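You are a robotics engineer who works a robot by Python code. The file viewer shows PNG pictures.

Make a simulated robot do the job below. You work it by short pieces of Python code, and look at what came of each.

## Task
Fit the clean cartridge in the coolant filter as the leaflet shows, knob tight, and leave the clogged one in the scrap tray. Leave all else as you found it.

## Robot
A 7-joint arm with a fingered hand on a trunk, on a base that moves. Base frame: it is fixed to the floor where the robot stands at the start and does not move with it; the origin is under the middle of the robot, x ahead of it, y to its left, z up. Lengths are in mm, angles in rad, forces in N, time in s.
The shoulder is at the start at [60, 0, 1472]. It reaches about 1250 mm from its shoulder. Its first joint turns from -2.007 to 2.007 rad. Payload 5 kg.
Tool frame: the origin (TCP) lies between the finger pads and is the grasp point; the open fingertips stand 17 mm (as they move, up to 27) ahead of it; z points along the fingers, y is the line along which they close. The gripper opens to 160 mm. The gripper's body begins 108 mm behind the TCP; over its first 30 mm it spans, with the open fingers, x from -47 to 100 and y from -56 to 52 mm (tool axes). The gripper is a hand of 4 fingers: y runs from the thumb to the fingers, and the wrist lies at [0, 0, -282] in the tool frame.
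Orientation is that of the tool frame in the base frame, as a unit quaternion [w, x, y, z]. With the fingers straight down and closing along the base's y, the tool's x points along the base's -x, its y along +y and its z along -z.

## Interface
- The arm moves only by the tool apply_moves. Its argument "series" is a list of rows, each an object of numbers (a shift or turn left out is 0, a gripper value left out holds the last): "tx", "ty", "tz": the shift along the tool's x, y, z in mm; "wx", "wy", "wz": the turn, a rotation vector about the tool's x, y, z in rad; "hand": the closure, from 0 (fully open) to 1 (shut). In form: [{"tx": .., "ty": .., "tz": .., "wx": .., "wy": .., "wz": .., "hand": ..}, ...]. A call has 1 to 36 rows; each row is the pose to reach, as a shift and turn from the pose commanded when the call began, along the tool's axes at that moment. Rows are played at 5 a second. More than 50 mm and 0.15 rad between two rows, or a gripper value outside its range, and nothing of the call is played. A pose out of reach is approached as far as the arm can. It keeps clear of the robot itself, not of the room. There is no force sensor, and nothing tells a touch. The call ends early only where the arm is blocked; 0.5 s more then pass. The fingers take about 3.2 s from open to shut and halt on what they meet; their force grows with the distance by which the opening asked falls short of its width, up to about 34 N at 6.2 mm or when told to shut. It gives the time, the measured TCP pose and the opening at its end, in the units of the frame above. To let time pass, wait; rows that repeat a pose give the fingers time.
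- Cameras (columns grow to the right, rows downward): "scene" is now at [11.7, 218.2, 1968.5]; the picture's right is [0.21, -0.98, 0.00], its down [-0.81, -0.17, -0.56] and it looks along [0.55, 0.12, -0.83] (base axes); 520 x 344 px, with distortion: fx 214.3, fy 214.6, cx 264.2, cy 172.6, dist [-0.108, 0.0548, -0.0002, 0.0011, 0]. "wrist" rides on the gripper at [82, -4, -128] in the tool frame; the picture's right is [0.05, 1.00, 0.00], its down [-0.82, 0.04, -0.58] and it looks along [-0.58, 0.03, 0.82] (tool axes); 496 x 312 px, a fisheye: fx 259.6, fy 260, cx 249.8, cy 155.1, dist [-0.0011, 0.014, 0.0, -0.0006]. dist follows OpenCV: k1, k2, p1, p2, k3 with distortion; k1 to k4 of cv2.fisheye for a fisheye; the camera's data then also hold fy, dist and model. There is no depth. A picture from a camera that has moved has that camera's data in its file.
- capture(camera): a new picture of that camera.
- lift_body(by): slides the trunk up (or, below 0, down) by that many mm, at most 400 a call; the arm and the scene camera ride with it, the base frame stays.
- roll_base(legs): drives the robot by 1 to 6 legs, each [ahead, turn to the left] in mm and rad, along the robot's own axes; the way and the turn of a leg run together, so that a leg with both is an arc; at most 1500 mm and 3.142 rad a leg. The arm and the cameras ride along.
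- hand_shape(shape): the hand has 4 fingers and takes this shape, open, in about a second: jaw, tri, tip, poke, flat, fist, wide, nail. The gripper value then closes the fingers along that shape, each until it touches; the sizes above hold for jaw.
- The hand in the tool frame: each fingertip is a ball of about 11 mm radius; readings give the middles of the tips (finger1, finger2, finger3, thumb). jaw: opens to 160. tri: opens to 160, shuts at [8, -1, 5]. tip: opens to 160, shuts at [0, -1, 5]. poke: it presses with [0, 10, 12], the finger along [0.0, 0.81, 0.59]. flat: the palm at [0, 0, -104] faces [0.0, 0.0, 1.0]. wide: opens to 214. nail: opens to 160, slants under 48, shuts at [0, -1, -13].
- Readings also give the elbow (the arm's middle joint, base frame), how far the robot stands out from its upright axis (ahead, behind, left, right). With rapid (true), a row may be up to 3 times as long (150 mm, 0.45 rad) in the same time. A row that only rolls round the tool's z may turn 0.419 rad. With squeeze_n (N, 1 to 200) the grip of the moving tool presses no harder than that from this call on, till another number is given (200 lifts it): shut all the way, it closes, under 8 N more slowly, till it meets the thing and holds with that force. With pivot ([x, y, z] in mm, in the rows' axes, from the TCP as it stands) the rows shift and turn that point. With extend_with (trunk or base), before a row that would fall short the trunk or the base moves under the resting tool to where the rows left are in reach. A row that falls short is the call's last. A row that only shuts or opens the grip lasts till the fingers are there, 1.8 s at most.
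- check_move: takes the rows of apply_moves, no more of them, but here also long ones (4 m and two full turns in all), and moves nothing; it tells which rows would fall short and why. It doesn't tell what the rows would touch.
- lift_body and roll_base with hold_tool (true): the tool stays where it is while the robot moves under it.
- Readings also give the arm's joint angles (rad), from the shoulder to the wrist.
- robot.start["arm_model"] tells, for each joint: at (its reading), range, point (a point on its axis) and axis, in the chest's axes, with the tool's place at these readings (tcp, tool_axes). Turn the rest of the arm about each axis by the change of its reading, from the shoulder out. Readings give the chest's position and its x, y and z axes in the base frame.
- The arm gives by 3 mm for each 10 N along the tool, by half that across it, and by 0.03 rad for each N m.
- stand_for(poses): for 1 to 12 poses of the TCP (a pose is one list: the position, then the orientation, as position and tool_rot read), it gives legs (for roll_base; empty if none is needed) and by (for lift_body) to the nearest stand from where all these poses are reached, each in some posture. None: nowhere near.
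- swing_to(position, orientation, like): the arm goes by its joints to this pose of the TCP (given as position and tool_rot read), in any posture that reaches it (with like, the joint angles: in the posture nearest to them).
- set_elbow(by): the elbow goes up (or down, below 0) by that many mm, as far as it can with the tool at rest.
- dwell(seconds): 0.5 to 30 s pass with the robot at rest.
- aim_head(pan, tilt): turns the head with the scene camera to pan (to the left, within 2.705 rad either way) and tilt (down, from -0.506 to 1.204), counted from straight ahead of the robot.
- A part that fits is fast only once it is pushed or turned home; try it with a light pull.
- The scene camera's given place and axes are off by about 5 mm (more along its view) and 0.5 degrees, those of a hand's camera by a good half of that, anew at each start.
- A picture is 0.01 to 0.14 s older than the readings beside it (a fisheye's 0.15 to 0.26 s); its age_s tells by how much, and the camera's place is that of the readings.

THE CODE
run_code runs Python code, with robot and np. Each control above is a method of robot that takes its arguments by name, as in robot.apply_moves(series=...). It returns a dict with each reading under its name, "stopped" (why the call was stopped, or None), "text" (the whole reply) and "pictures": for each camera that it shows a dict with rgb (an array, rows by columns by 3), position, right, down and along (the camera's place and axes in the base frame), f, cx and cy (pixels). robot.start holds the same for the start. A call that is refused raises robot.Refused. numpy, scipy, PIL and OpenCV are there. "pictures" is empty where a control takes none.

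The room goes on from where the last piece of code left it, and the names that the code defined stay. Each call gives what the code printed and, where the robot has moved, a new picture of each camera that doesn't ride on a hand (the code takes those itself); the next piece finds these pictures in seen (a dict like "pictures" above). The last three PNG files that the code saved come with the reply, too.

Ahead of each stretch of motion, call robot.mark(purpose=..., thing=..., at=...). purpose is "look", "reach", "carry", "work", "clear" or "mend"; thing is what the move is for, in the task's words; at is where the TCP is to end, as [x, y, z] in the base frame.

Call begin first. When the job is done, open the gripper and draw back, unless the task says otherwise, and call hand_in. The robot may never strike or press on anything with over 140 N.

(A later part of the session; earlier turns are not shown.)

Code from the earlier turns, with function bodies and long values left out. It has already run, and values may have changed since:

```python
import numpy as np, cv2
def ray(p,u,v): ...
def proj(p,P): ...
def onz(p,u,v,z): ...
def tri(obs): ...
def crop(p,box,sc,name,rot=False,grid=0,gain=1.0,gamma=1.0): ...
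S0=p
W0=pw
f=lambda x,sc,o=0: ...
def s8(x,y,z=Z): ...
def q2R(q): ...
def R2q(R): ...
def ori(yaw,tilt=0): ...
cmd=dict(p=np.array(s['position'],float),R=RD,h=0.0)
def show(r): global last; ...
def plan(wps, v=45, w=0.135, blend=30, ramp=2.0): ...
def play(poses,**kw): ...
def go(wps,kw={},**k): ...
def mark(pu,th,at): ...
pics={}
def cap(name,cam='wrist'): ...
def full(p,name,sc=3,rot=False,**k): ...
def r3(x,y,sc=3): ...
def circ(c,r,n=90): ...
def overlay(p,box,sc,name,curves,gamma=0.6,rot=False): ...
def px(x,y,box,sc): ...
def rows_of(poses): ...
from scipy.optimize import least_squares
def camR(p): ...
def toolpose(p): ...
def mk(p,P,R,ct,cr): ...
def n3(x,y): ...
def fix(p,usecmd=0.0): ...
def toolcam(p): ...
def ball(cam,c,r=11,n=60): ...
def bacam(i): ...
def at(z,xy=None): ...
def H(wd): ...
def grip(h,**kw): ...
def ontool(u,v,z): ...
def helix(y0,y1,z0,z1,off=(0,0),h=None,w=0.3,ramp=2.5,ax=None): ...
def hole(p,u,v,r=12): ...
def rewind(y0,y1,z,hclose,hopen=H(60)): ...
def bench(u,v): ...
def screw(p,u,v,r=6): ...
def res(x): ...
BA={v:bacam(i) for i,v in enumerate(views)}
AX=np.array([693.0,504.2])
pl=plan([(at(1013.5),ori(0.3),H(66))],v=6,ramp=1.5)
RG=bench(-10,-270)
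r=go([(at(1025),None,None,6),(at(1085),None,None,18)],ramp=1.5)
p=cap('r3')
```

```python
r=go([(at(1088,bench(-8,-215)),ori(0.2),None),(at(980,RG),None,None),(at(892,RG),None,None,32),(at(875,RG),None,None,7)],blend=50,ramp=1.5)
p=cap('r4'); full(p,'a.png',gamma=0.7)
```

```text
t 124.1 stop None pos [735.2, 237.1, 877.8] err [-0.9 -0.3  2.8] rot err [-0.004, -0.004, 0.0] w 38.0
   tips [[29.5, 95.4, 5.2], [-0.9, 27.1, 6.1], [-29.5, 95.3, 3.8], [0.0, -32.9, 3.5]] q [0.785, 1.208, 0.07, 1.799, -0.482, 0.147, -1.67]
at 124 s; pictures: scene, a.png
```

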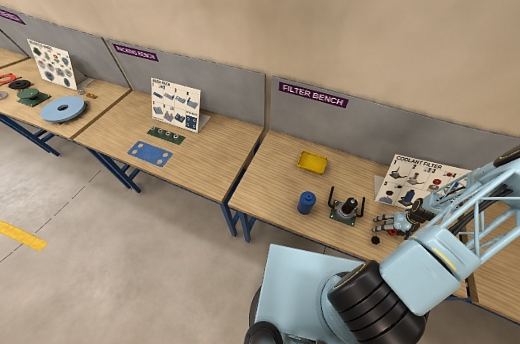

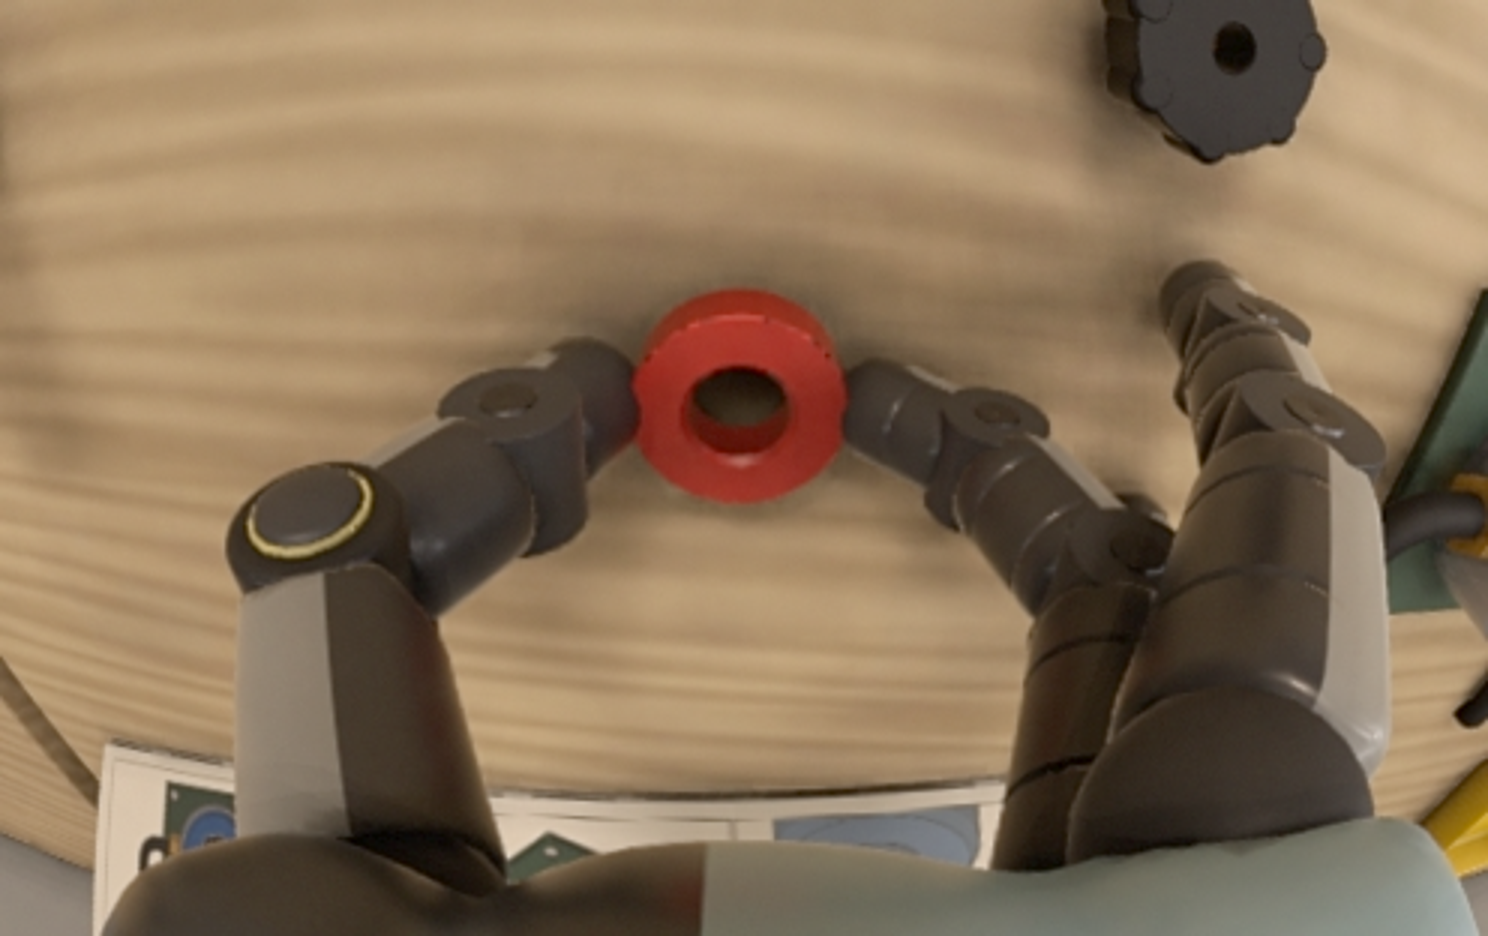

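```python
mark('clear','red ring',at(915,RG))
P=at(876.5,RG)
r=play([(P,cmd['R'],1.0),(P,cmd['R'],H(66))])
p=cap('r5'); crop(p,(150,40,350,220),5,'b.png',gamma=0.5)
mark('reach','clogged cartridge',at(985))
r=go([(at(930,RG),None,H(70),25),(at(1095,bench(-8,-215)),ori(0.25),H(100)),(at(1095,bench(0,-5)),ori(0.3),H(120)),(at(1065),ori(0.3),H(125),25)],blend=40)
r=robot.hand_shape(shape='jaw'); cmd['h']=0.0; show(r)
p=cap('c0'); full(p,'a.png',gamma=0.7)
```

```text
t 126.0 stop None pos [736.4, 235.7, 878.2] err [ 0.3 -1.7  1.7] rot err [0.0, -0.004, 0.0] w 73.4
   tips [[29.3, 124.4, -14.5], [-0.2, 50.1, 5.0], [-30.3, 120.1, -10.1], [0.1, -47.7, 4.2]] q [0.789, 1.208, 0.073, 1.798, -0.482, 0.15, -1.672]
t 129.3 stop None pos [694.6, 503.6, 1066.1] err [ 1.6 -0.6  1.1] rot err [-0.002, -0.002, -0.003] w 106.9
   tips [[30.9, 123.6, -14.9], [-0.3, 67.0, 6.9], [-30.3, 122.5, -11.6], [-0.1, -68.7, 5.0]] q [0.335, 0.796, 0.099, 2.157, -0.365, 0.202, -1.393]
t 130.2 stop None pos [694.9, 503.3, 1066.0] err [ 1.9 -0.9  1. ] rot err [-0.002, -0.002, -0.003] w 158.6
   tips [[30.4, 90.9, 6.3], [-0.6, 90.3, 6.2], [-29.5, 90.6, 6.3], [0.1, -91.1, 4.6]] q [0.337, 0.796, 0.099, 2.157, -0.365, 0.202, -1.393]
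at 130 s; pictures: scene, b.png, a.png
```

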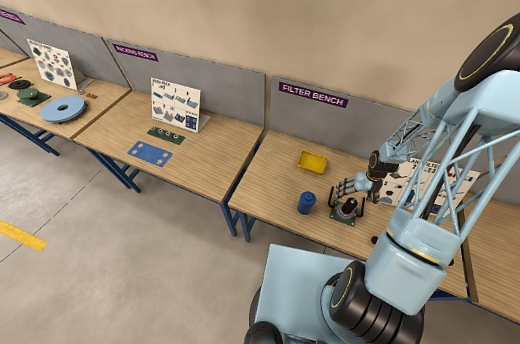

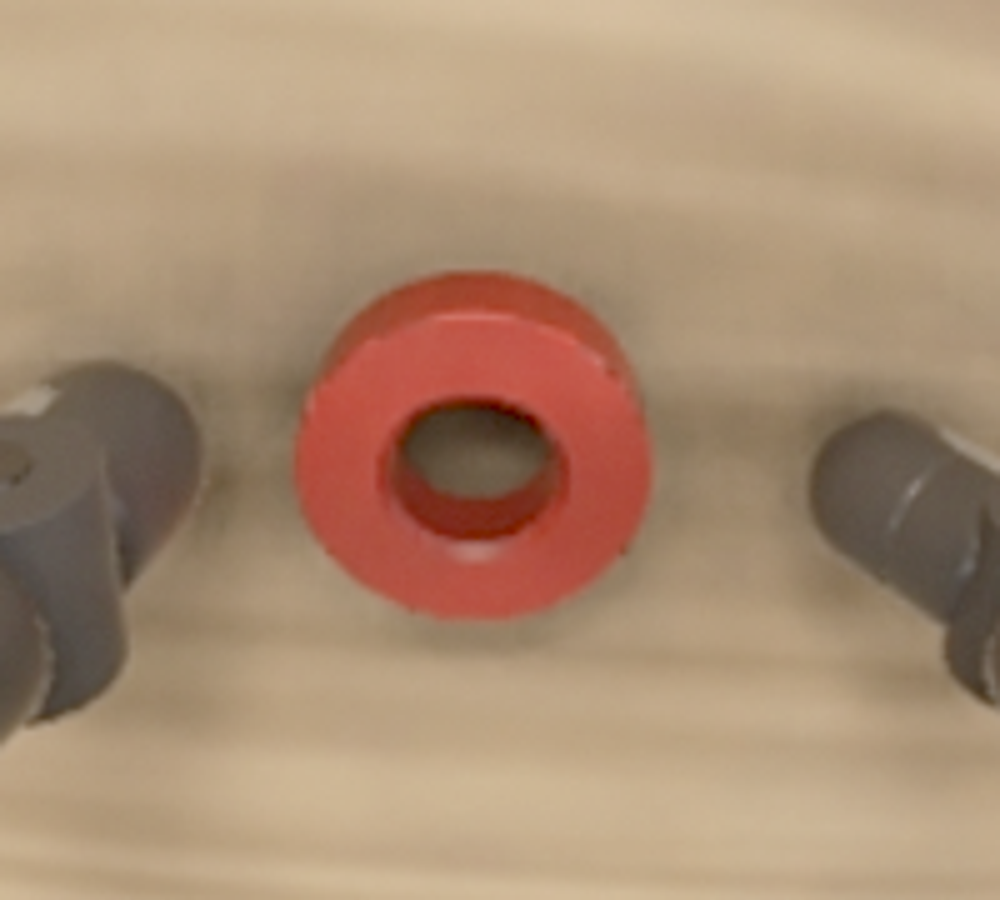

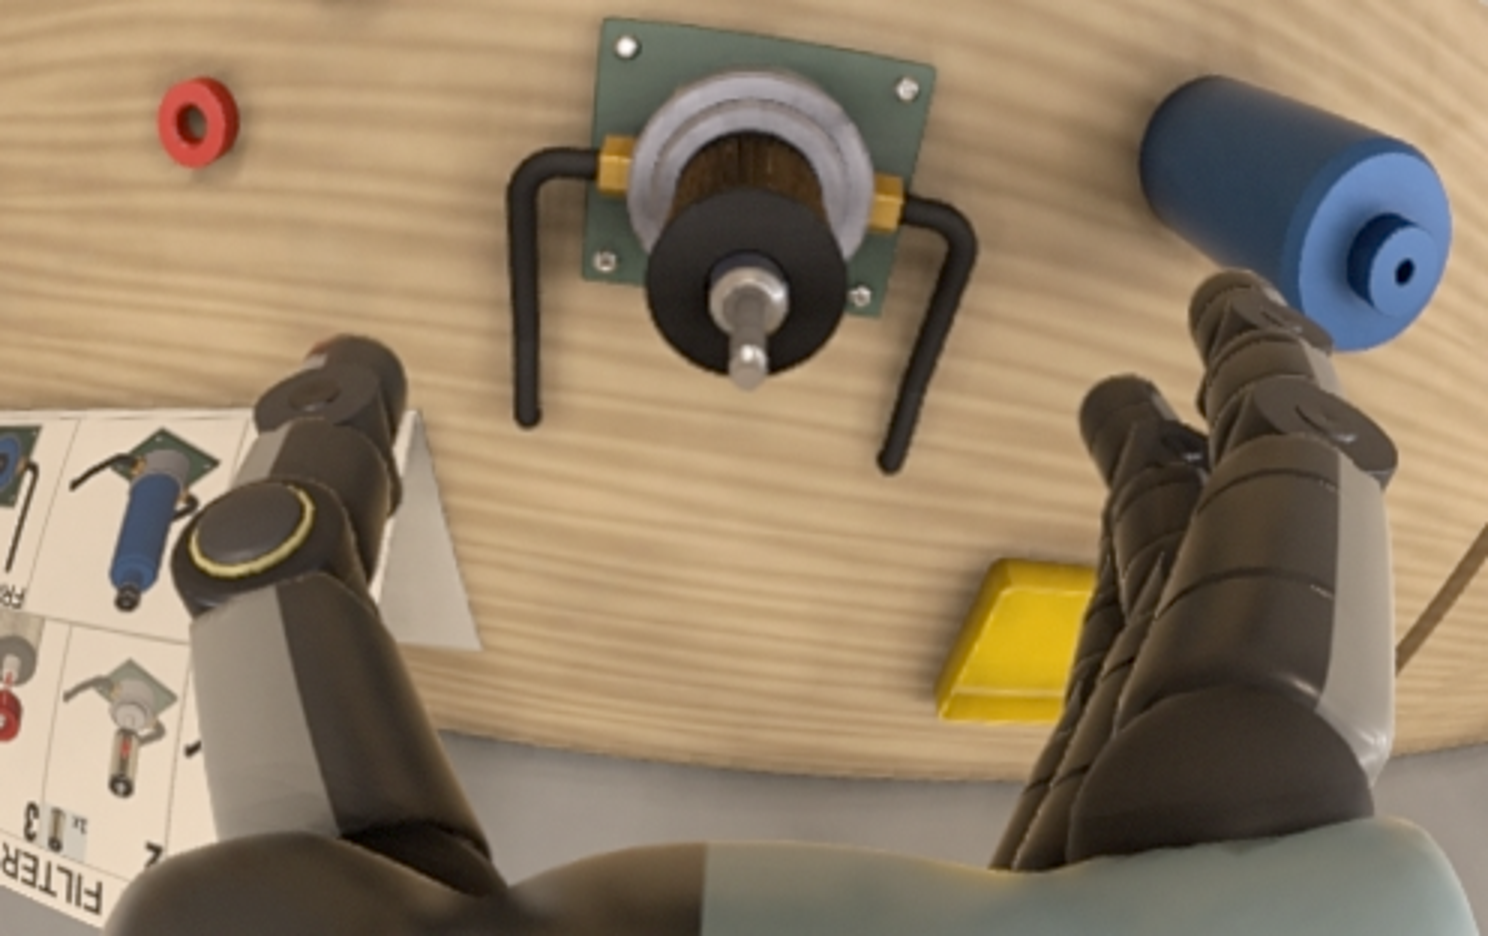

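```python
mark('reach','clogged cartridge',at(985))
pl=plan([(at(985),ori(0.3),H(78))],v=11,ramp=1.5)
r=play(pl+[(pl[-1][0],pl[-1][1],1.0)],squeeze_n=18)
p=cap('c1'); full(p,'a.png',gamma=0.7)
C0=fix(pics['c0'],0.5)
print('rim FR',tri([(BA['b4'],*n3(466,738)),(C0,*n3(1000,583)),(BA['k0'],*r3(303,882))]))
print('rim BR',tri([(C0,*n3(938,716)),(BA['k0'],*r3(172,753))]))
for z in(880,885): print('rim FL',onz(BA['b4'],*n3(782,812),z),'FR',onz(BA['b4'],*n3(466,738),z),'BR',onz(C0,*n3(938,716),z),'BL',onz(BA['k0'],*r3(48,922),z))
S=seen['scene'];crop(S,(290,140,335,180),20,'b.png')
```

```text
t 134.4 stop None pos [695.0, 504.1, 984.7] err [ 2.  -0.1 -0.3] rot err [-0.002, -0.002, -0.003] w 45.9
   tips [[29.9, 24.2, 6.5], [-1.2, 37.3, 6.4], [-30.2, 24.8, 6.0], [0.6, -39.6, 4.0]] q [0.286, 0.962, 0.04, 2.094, -0.384, 0.091, -1.365]
rim FR (array([845.6, 713.1, 891. ]), [3.3, 3.4, 2.7])
rim BR (array([979.5, 747.5, 879.9]), [1.0, 1.0])
rim FL [827.6 882.5 880. ] FR [866.9 719.3 880. ] BR [980.4 746.9 880. ] BL [949.8 905.5 880. ]
rim FL [820.5 877.2 885. ] FR [858.9 717.9 885. ] BR [974.6 742.6 885. ] BL [946.4 901.5 885. ]
at 134 s; pictures: scene, a.png, b.png
```

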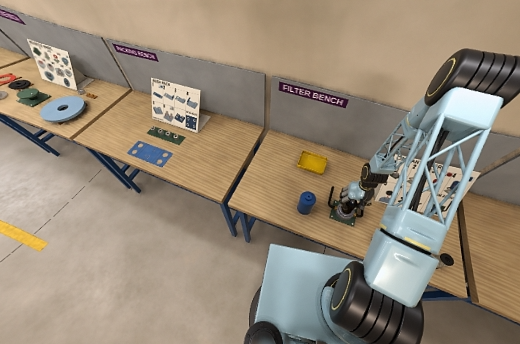

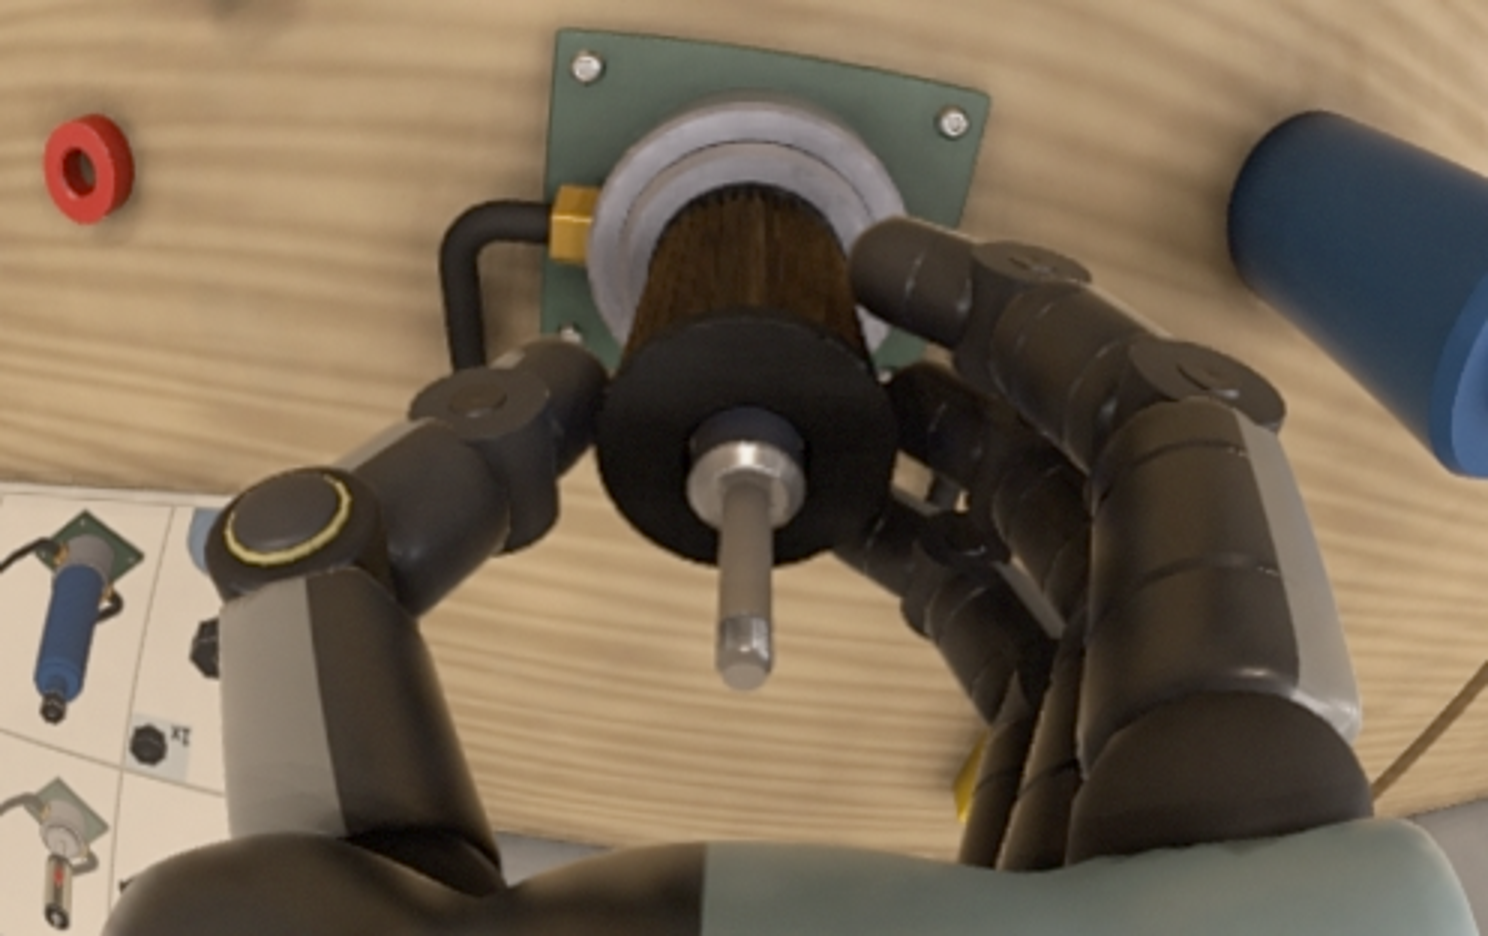

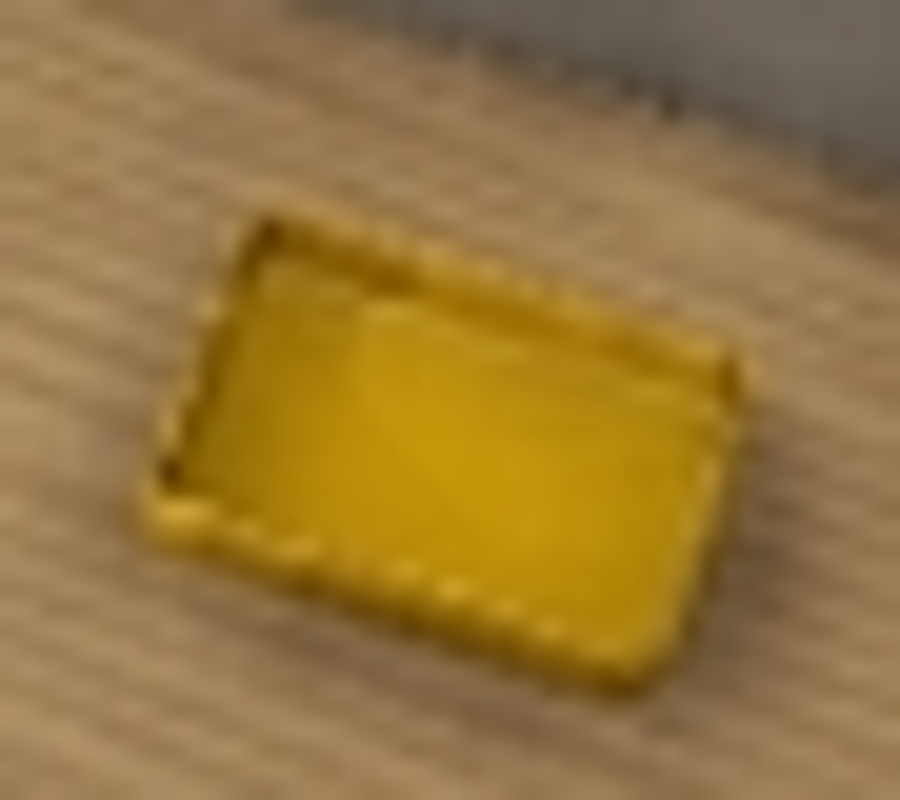

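```python
TR=np.array([895.,805.])
mark('carry','clogged cartridge',at(940,TR))
r=go([(at(1000),None,None,6),(at(1045),None,None,14)],ramp=1.5)
p=cap('c2'); full(p,'a.png',gamma=0.6)
```

```text
t 136.4 stop None pos [693.3, 503.1, 1046.8] err [ 0.3 -1.1  1.8] rot err [-0.002, -0.002, -0.003] w 39.7
   tips [[29.5, 18.3, 6.0], [0.1, 34.9, 6.6], [-30.0, 17.5, 5.5], [-0.2, -36.9, 3.7]] q [0.325, 0.836, 0.086, 2.147, -0.387, 0.173, -1.368]
at 136 s; pictures: scene, a.png
```

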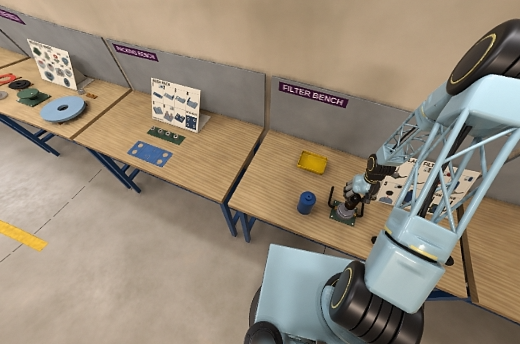

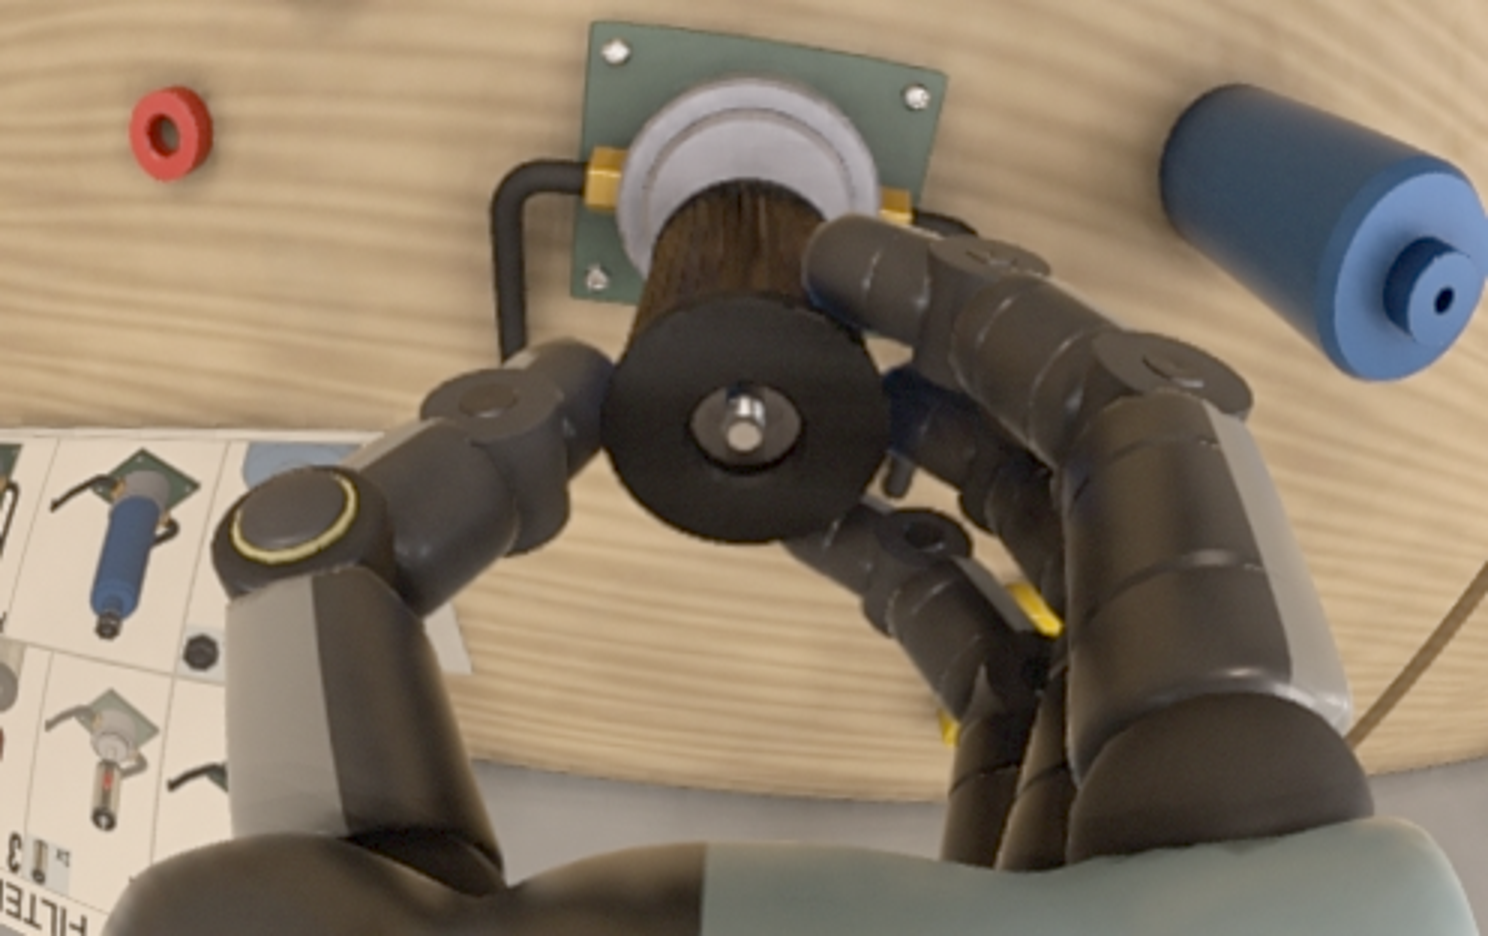

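```python
r=go([(at(1165),None,None)],v=22,ramp=1.5,kw=dict(squeeze_n=24))
p=cap('c3'); full(p,'a.png',gamma=0.6)
def fitcirc(cam,pts,z=None,r=None,x0=(0,0,0,27)):
    def rs(q):
        zz=q[2] if z is None else z; rr=q[3] if r is None else r
        return [np.hypot(*(onz(cam,u,v,zz)[:2]-q[:2]))-rr for u,v in pts]+[1e-4*(q[2]-x0[2]),1e-4*(q[3]-x0[3])]
    s_=least_squares(rs,np.array(x0,float)); return s_.x,np.abs(s_.fun).max()
```

```text
t 138.2 stop None pos [694.1, 504.3, 1165.9] err [1.1 0.1 0.9] rot err [-0.002, -0.002, -0.003] w 38.6
   tips [[29.5, 18.3, 6.0], [0.1, 34.9, 6.6], [-30.0, 17.5, 5.5], [-0.1, -35.9, 4.5]] q [0.412, 0.597, 0.19, 2.194, -0.3, 0.372, -1.457]
at 138 s; pictures: scene, a.png
```

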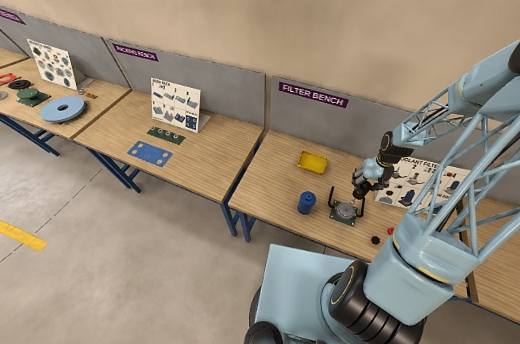

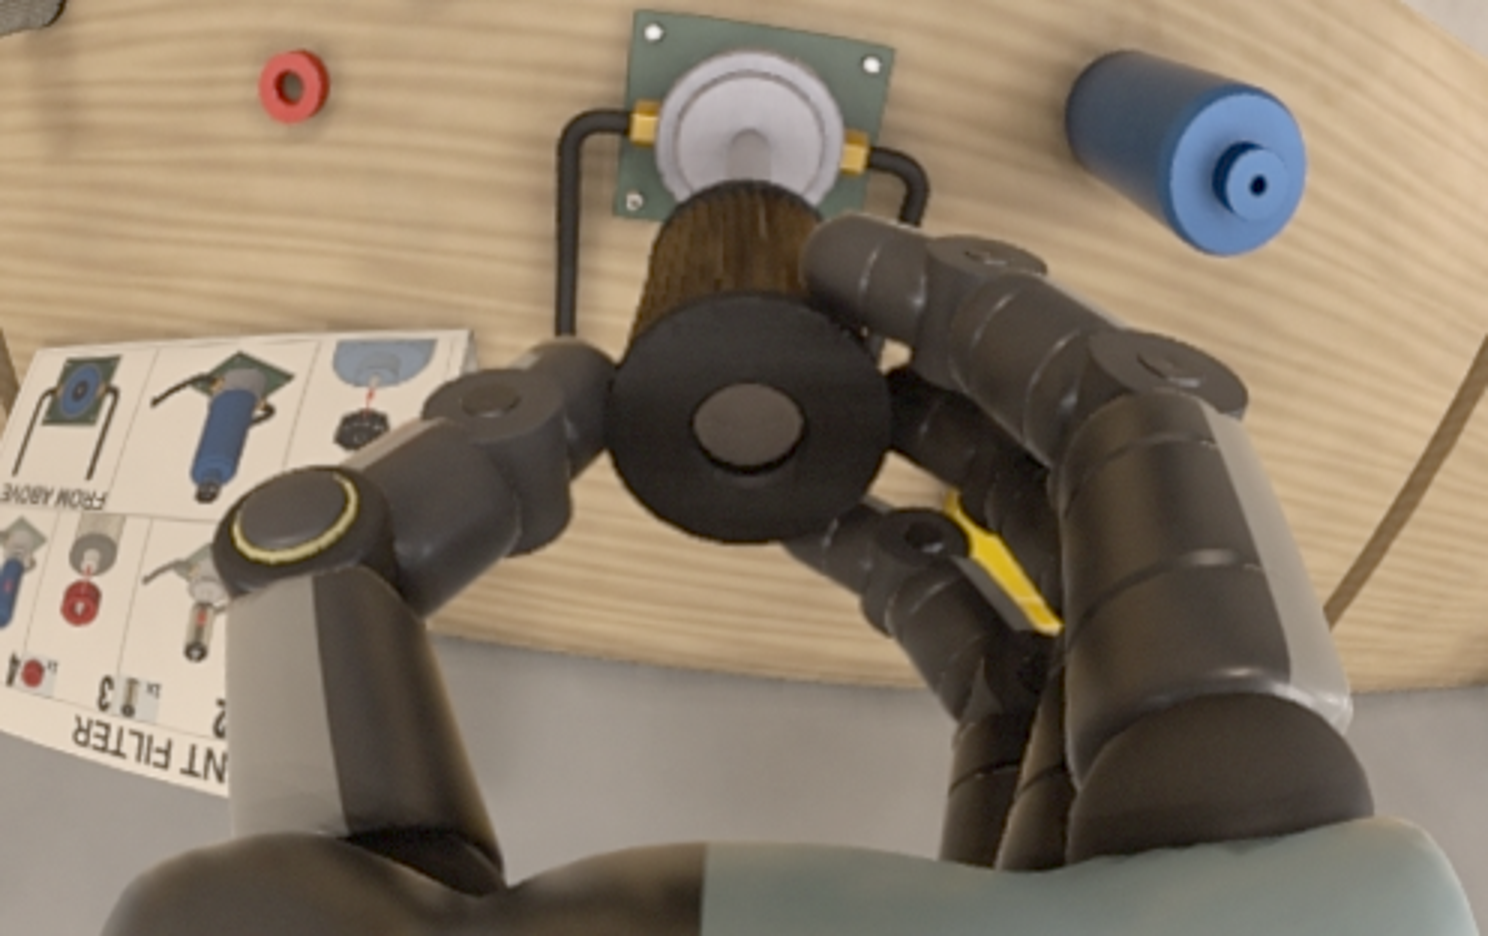

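```python
tc=toolcam(pics['c3'])
for nm,uv in(('c1',n3(746,442)),('c3',n3(748,424))):
    o,d=ray(tc,*uv); print(nm,o+d*(0-o[0])/d[0])
wps=[(at(1165,(AX+TR)/2),ori(0.35),None),(at(1080,TR),ori(0.35),None),(at(975,TR),ori(0.35),None,35)]
pl=plan(wps,blend=80,v=48)
print(robot.check_move(series=rows_of(pl+[(at(940,TR),ori(0.35),1)]))['text'])
r=play(pl)
p=cap('c4'); full(p,'a.png',gamma=0.7)
```

```text
c1 [ 0.   0.4 -7.6]
c3 [ 0.   0.7 -1.3]
every row is in reach
fingertips at the last pose, as now bent (base frame): [[861.0, 812.0, 935.0], [884.0, 837.0, 935.0], [918.0, 831.0, 935.0], [908.0, 770.0, 937.0]]
t 141.3 stop None pos [896.2, 805.7, 973.3] err [ 1.2  0.7 -1.7] rot err [0.005, -0.003, -0.004] w 38.6
   tips [[29.5, 18.3, 6.0], [0.1, 34.9, 6.6], [-30.0, 17.5, 5.5], [-0.1, -35.9, 4.5]] q [0.019, 1.253, 0.199, 1.237, -0.302, 0.677, -1.251]
at 141 s; pictures: scene, a.png
```

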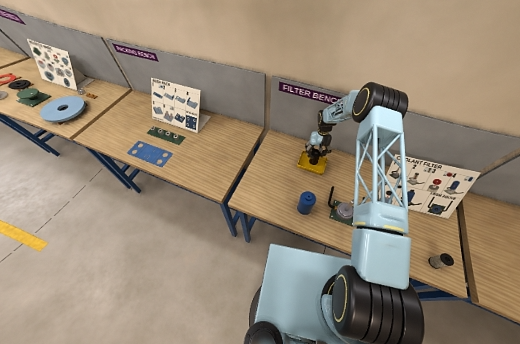

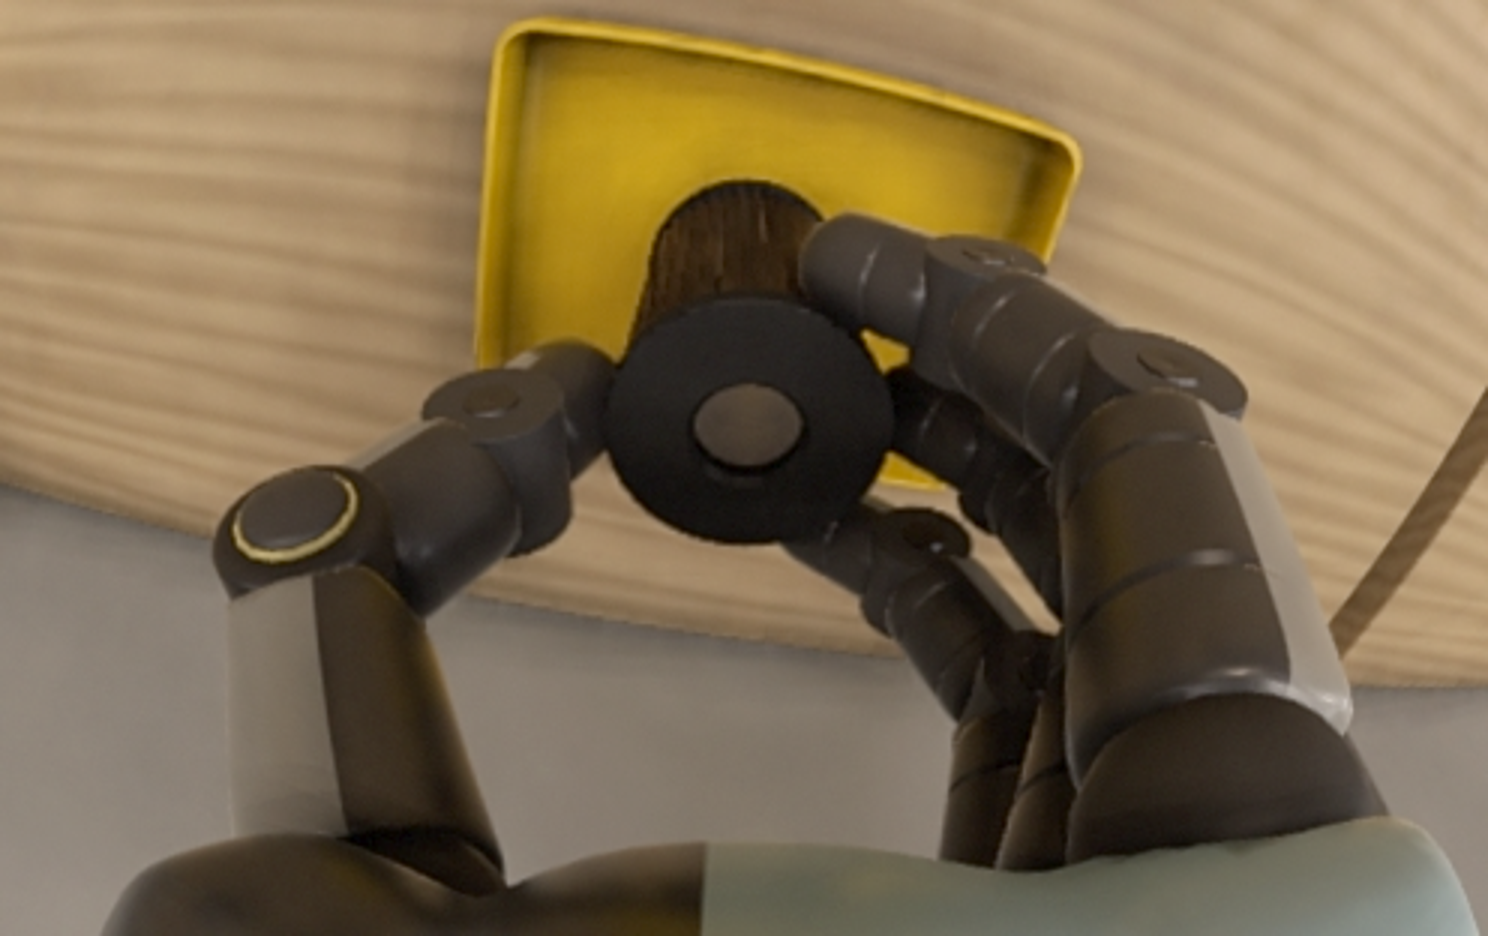

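```python
r=go([(at(955,TR),None,None,12),(at(944,TR),None,None,4)],ramp=1)
p=cap('c5'); full(p,'a.png',gamma=0.7)
def shift(a,b,box):
    A=pics[a]['rgb'].astype(np.float32).mean(2)[box[1]:box[3],box[0]:box[2]];B=pics[b]['rgb'].astype(np.float32).mean(2)[box[1]:box[3],box[0]:box[2]]
    W=np.eye(2,3,dtype=np.float32)
    cc,W=cv2.findTransformECC(A,B,W,cv2.MOTION_TRANSLATION,(3,200,1e-6),None,3); return np.round(W[:,2],2).tolist(),round(cc,3)
print(shift('c4','c5',(222,118,278,165)))
```

```text
t 142.8 stop None pos [896.2, 802.9, 946.9] err [ 1.2 -2.1  2.9] rot err [0.005, -0.003, -0.004] w 38.6
   tips [[29.5, 18.3, 6.0], [0.1, 34.9, 6.6], [-30.0, 17.5, 5.5], [-0.1, -35.9, 4.5]] q [0.017, 1.299, 0.195, 1.21, -0.305, 0.658, -1.253]
([0.009999999776482582, 0.27000001072883606], 0.997)
at 143 s; pictures: scene, a.png
```

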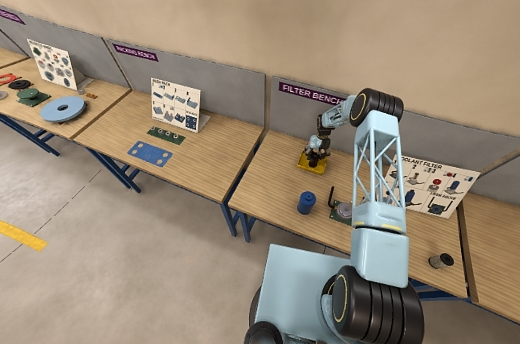

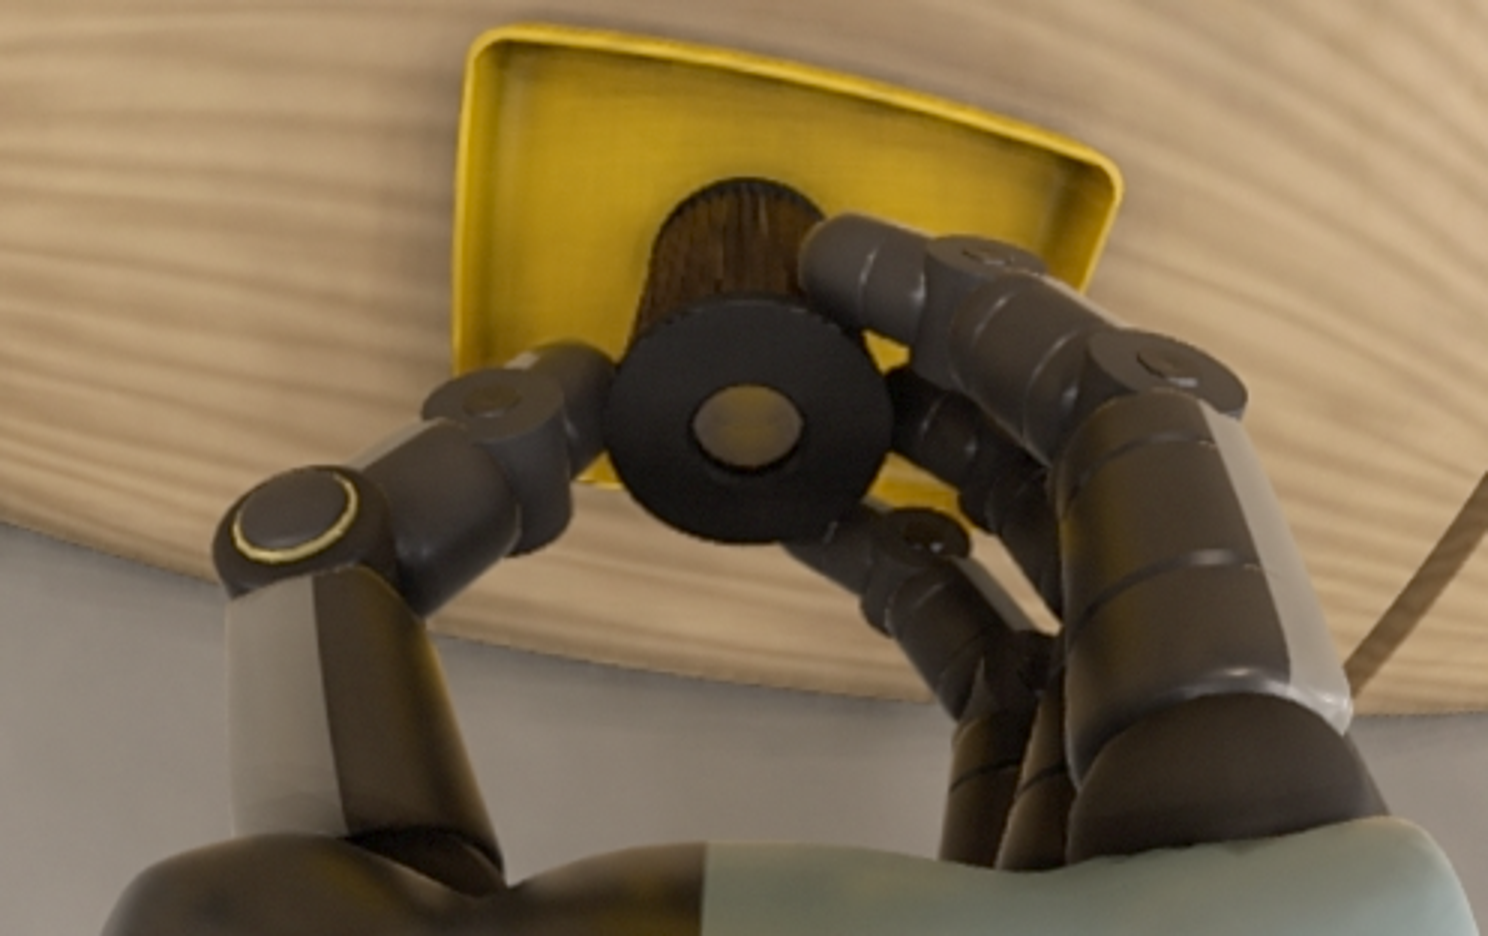

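```python
mark('clear','clogged cartridge',at(1010,TR))
P=at(945,TR)
r=play([(P,cmd['R'],1.0),(P,cmd['R'],H(80))])
p=cap('c6'); full(p,'b.png',sc=2,gamma=0.7)
cc=tri([(BA['k2'],*n3(1449,485)),(S0,f(1170,8,180),f(720,8,90))]);print(cc)
print(onz(BA['k2'],*n3(1449,485),950),onz(fix(W0),f(702,2),f(260,2),860))
```

```text
t 144.9 stop None pos [896.8, 803.7, 945.9] err [ 1.8 -1.3  0.9] rot err [0.005, -0.003, -0.004] w 82.4
   tips [[30.4, 49.9, 6.9], [0.3, 52.9, 6.3], [-30.1, 49.6, 6.3], [-0.5, -54.7, 3.4]] q [0.016, 1.299, 0.194, 1.21, -0.307, 0.658, -1.251]
(array([693.3,  16.8, 961.2]), [9.6, 9.6])
[685.   11.4 950. ] [703.9   2.2 860. ]
at 145 s; pictures: scene, b.png
```

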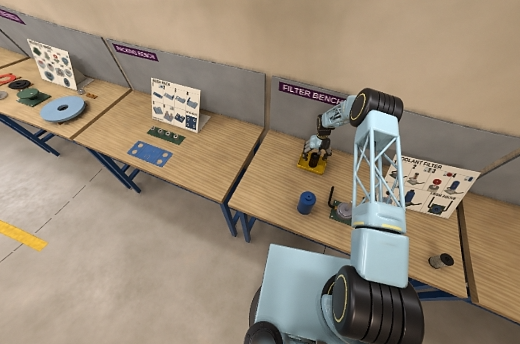

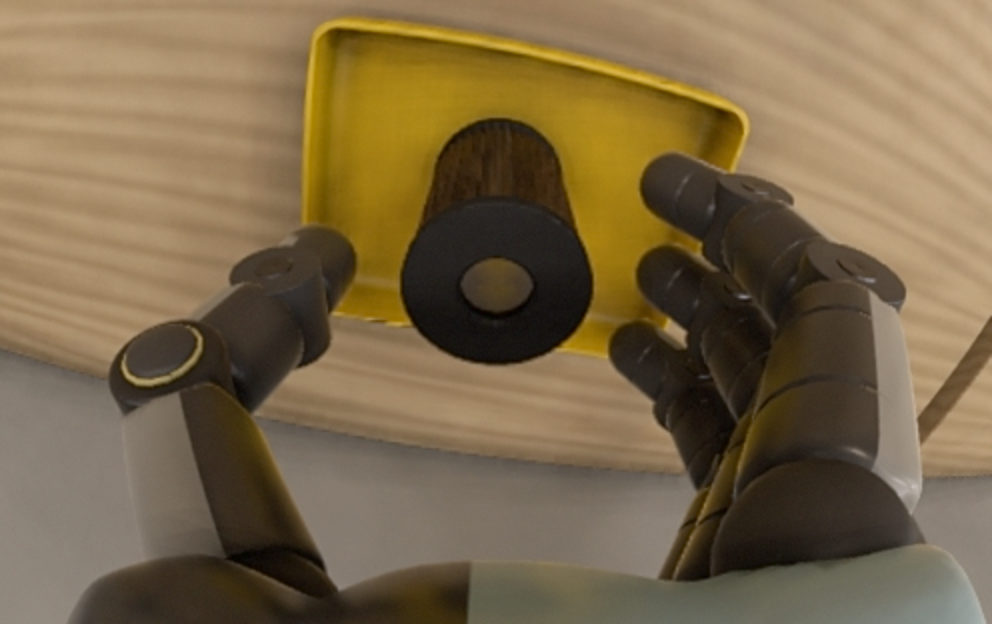

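```python
CC=np.array([697.,8.])
mark('reach','clean cartridge',at(932,CC))
wps=[(at(1010,TR),None,H(82),30),(at(1090,bench(185,120)),ori(0.25),H(85)),(at(1090,bench(-40,-400)),ori(0.0),H(88)),(at(1000,CC),ori(-0.05),H(90),35)]
pl=plan(wps,blend=70,v=48)
print(len(pl),robot.check_move(series=rows_of(pl+[(at(932,CC),ori(-0.05),1)]))['text'])
r=play(pl)
p=cap('n0'); full(p,'a.png',gamma=0.7)
crop(p,(195,30,305,160),9,'b.png',gamma=0.5)
```

```text
24 every row is in reach
fingertips at the last pose, as now bent (base frame): [[669.0, 59.0, 927.0], [699.0, 60.0, 927.0], [729.0, 56.0, 928.0], [694.0, -47.0, 930.0]]
t 150.2 stop None pos [696.8, 7.4, 1001.3] err [-0.2 -0.6  1.3] rot err [0.006, 0.002, -0.002] w 88.4
   tips [[30.1, 54.6, 6.1], [-0.1, 55.0, 6.1], [-29.3, 54.7, 6.6], [0.5, -57.3, 3.7]] q [1.208, 1.04, 0.173, 1.71, -0.361, 0.424, -1.923]
at 150 s; pictures: scene, a.png, b.png
```

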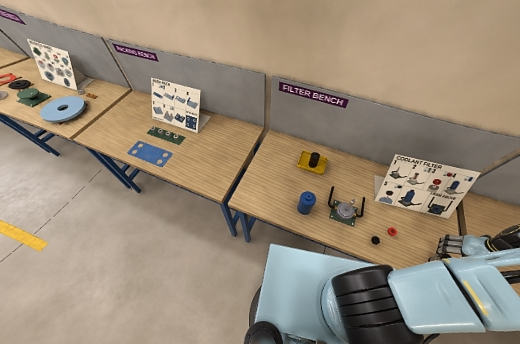

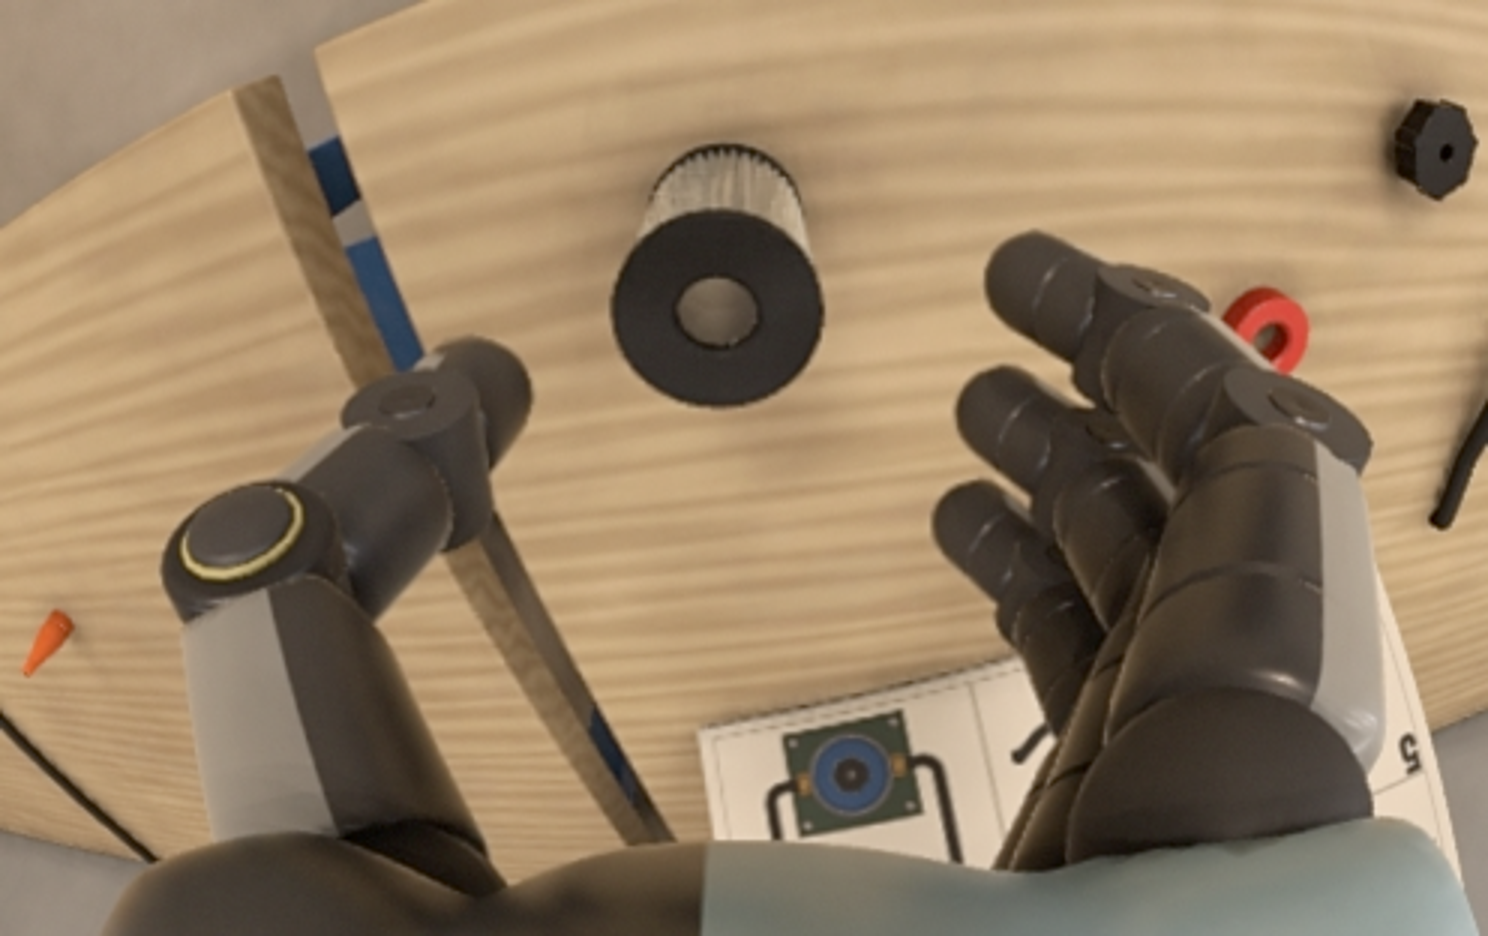

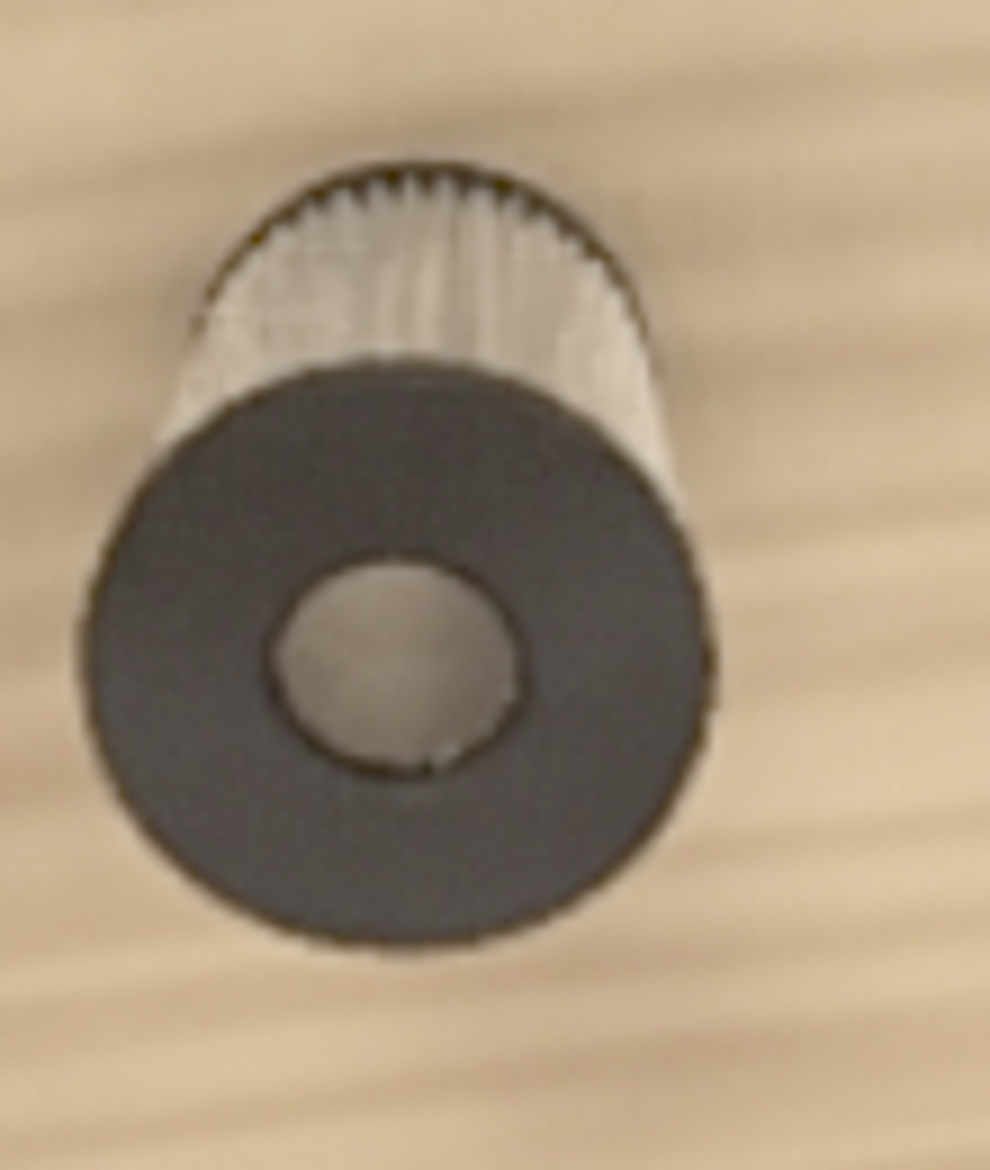

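```python
from scipy.ndimage import map_coordinates, gaussian_filter1d
def edges(p,cam,C,sign=0,wid=3.0,chan=None,minc=4):
    g=p['rgb'].astype(float); g=g.mean(2) if chan is None else g@np.array(chan,float)
    uv=proj(cam,C); t=np.gradient(uv,axis=0); n=np.c_[t[:,1],-t[:,0]]; n/=np.linalg.norm(n,axis=1)[:,None]
    s_=np.arange(-wid-1.5,wid+1.51,0.1); out=[]
    for a,b in zip(uv,n):
        pr=map_coordinates(g,[a[1]+s_*b[1],a[0]+s_*b[0]],order=3,mode='nearest'); d=gaussian_filter1d(pr,6,order=1)*10
        d=np.abs(d) if sign==0 else d*sign
        m=np.abs(s_)<=wid; i=np.argmax(np.where(m,d,-1e9))
        if d[i]>minc and abs(s_[i])<wid-0.05: out.append(a+s_[i]*b)
    return np.array(out)
def arc(c,r,a0,a1,n=30):
    a=np.radians(np.linspace(a0,a1,n)); return np.c_[c[0]+r*np.cos(a),c[1]+r*np.sin(a),np.full(n,c[2])]
def dist2(cam,pts,C):
    uv=proj(cam,C); out=[]
    for q in pts:
        i=np.argmin(((uv[:-1]-q)**2).sum(1)); t=uv[i+1]-uv[i]; t/=np.linalg.norm(t); out.append(t[0]*(q-uv[i])[1]-t[1]*(q-uv[i])[0])
    return np.array(out)
p=pics['n0'];N0=fix(p,0.5)
c=onz(N0,*px(397,668,(195,30),9),950);print(c)
q=np.array([c[0],c[1],950,27.5])
for it in range(2):
    e1=edges(p,N0,arc(q[:3],q[3],-95,95)); e2=edges(p,N0,arc([q[0],q[1],858.5],q[3],120,235,20)); e3=edges(p,N0,arc(q[:3]-[0,0,3],q[3],125,235,20))
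    s_=least_squares(lambda q:np.r_[dist2(N0,e1,circ(q[:3],q[3],360)),dist2(N0,e2,circ([q[0],q[1],858.5],q[3],360)),dist2(N0,e3,circ(q[:3]-[0,0,3],q[3],360))],q,loss='soft_l1',f_scale=0.3);q=s_.x
    print(q,np.std(s_.fun).round(2),len(e1),len(e2),len(e3))
CQ=q.copy()
overlay(N0,(195,30,305,160),9,'a.png',[circ(q[:3],q[3]),circ([q[0],q[1],858.5],q[3]),circ(q[:3],11)],gamma=0.5)
```

```text
[696.4   0.6 950. ]
[699.8   0.1 944.3  28.1] 0.29 30 19 20
[699.8   0.1 944.3  28.1] 0.62 30 18 20
at 150 s; pictures: a.png
```

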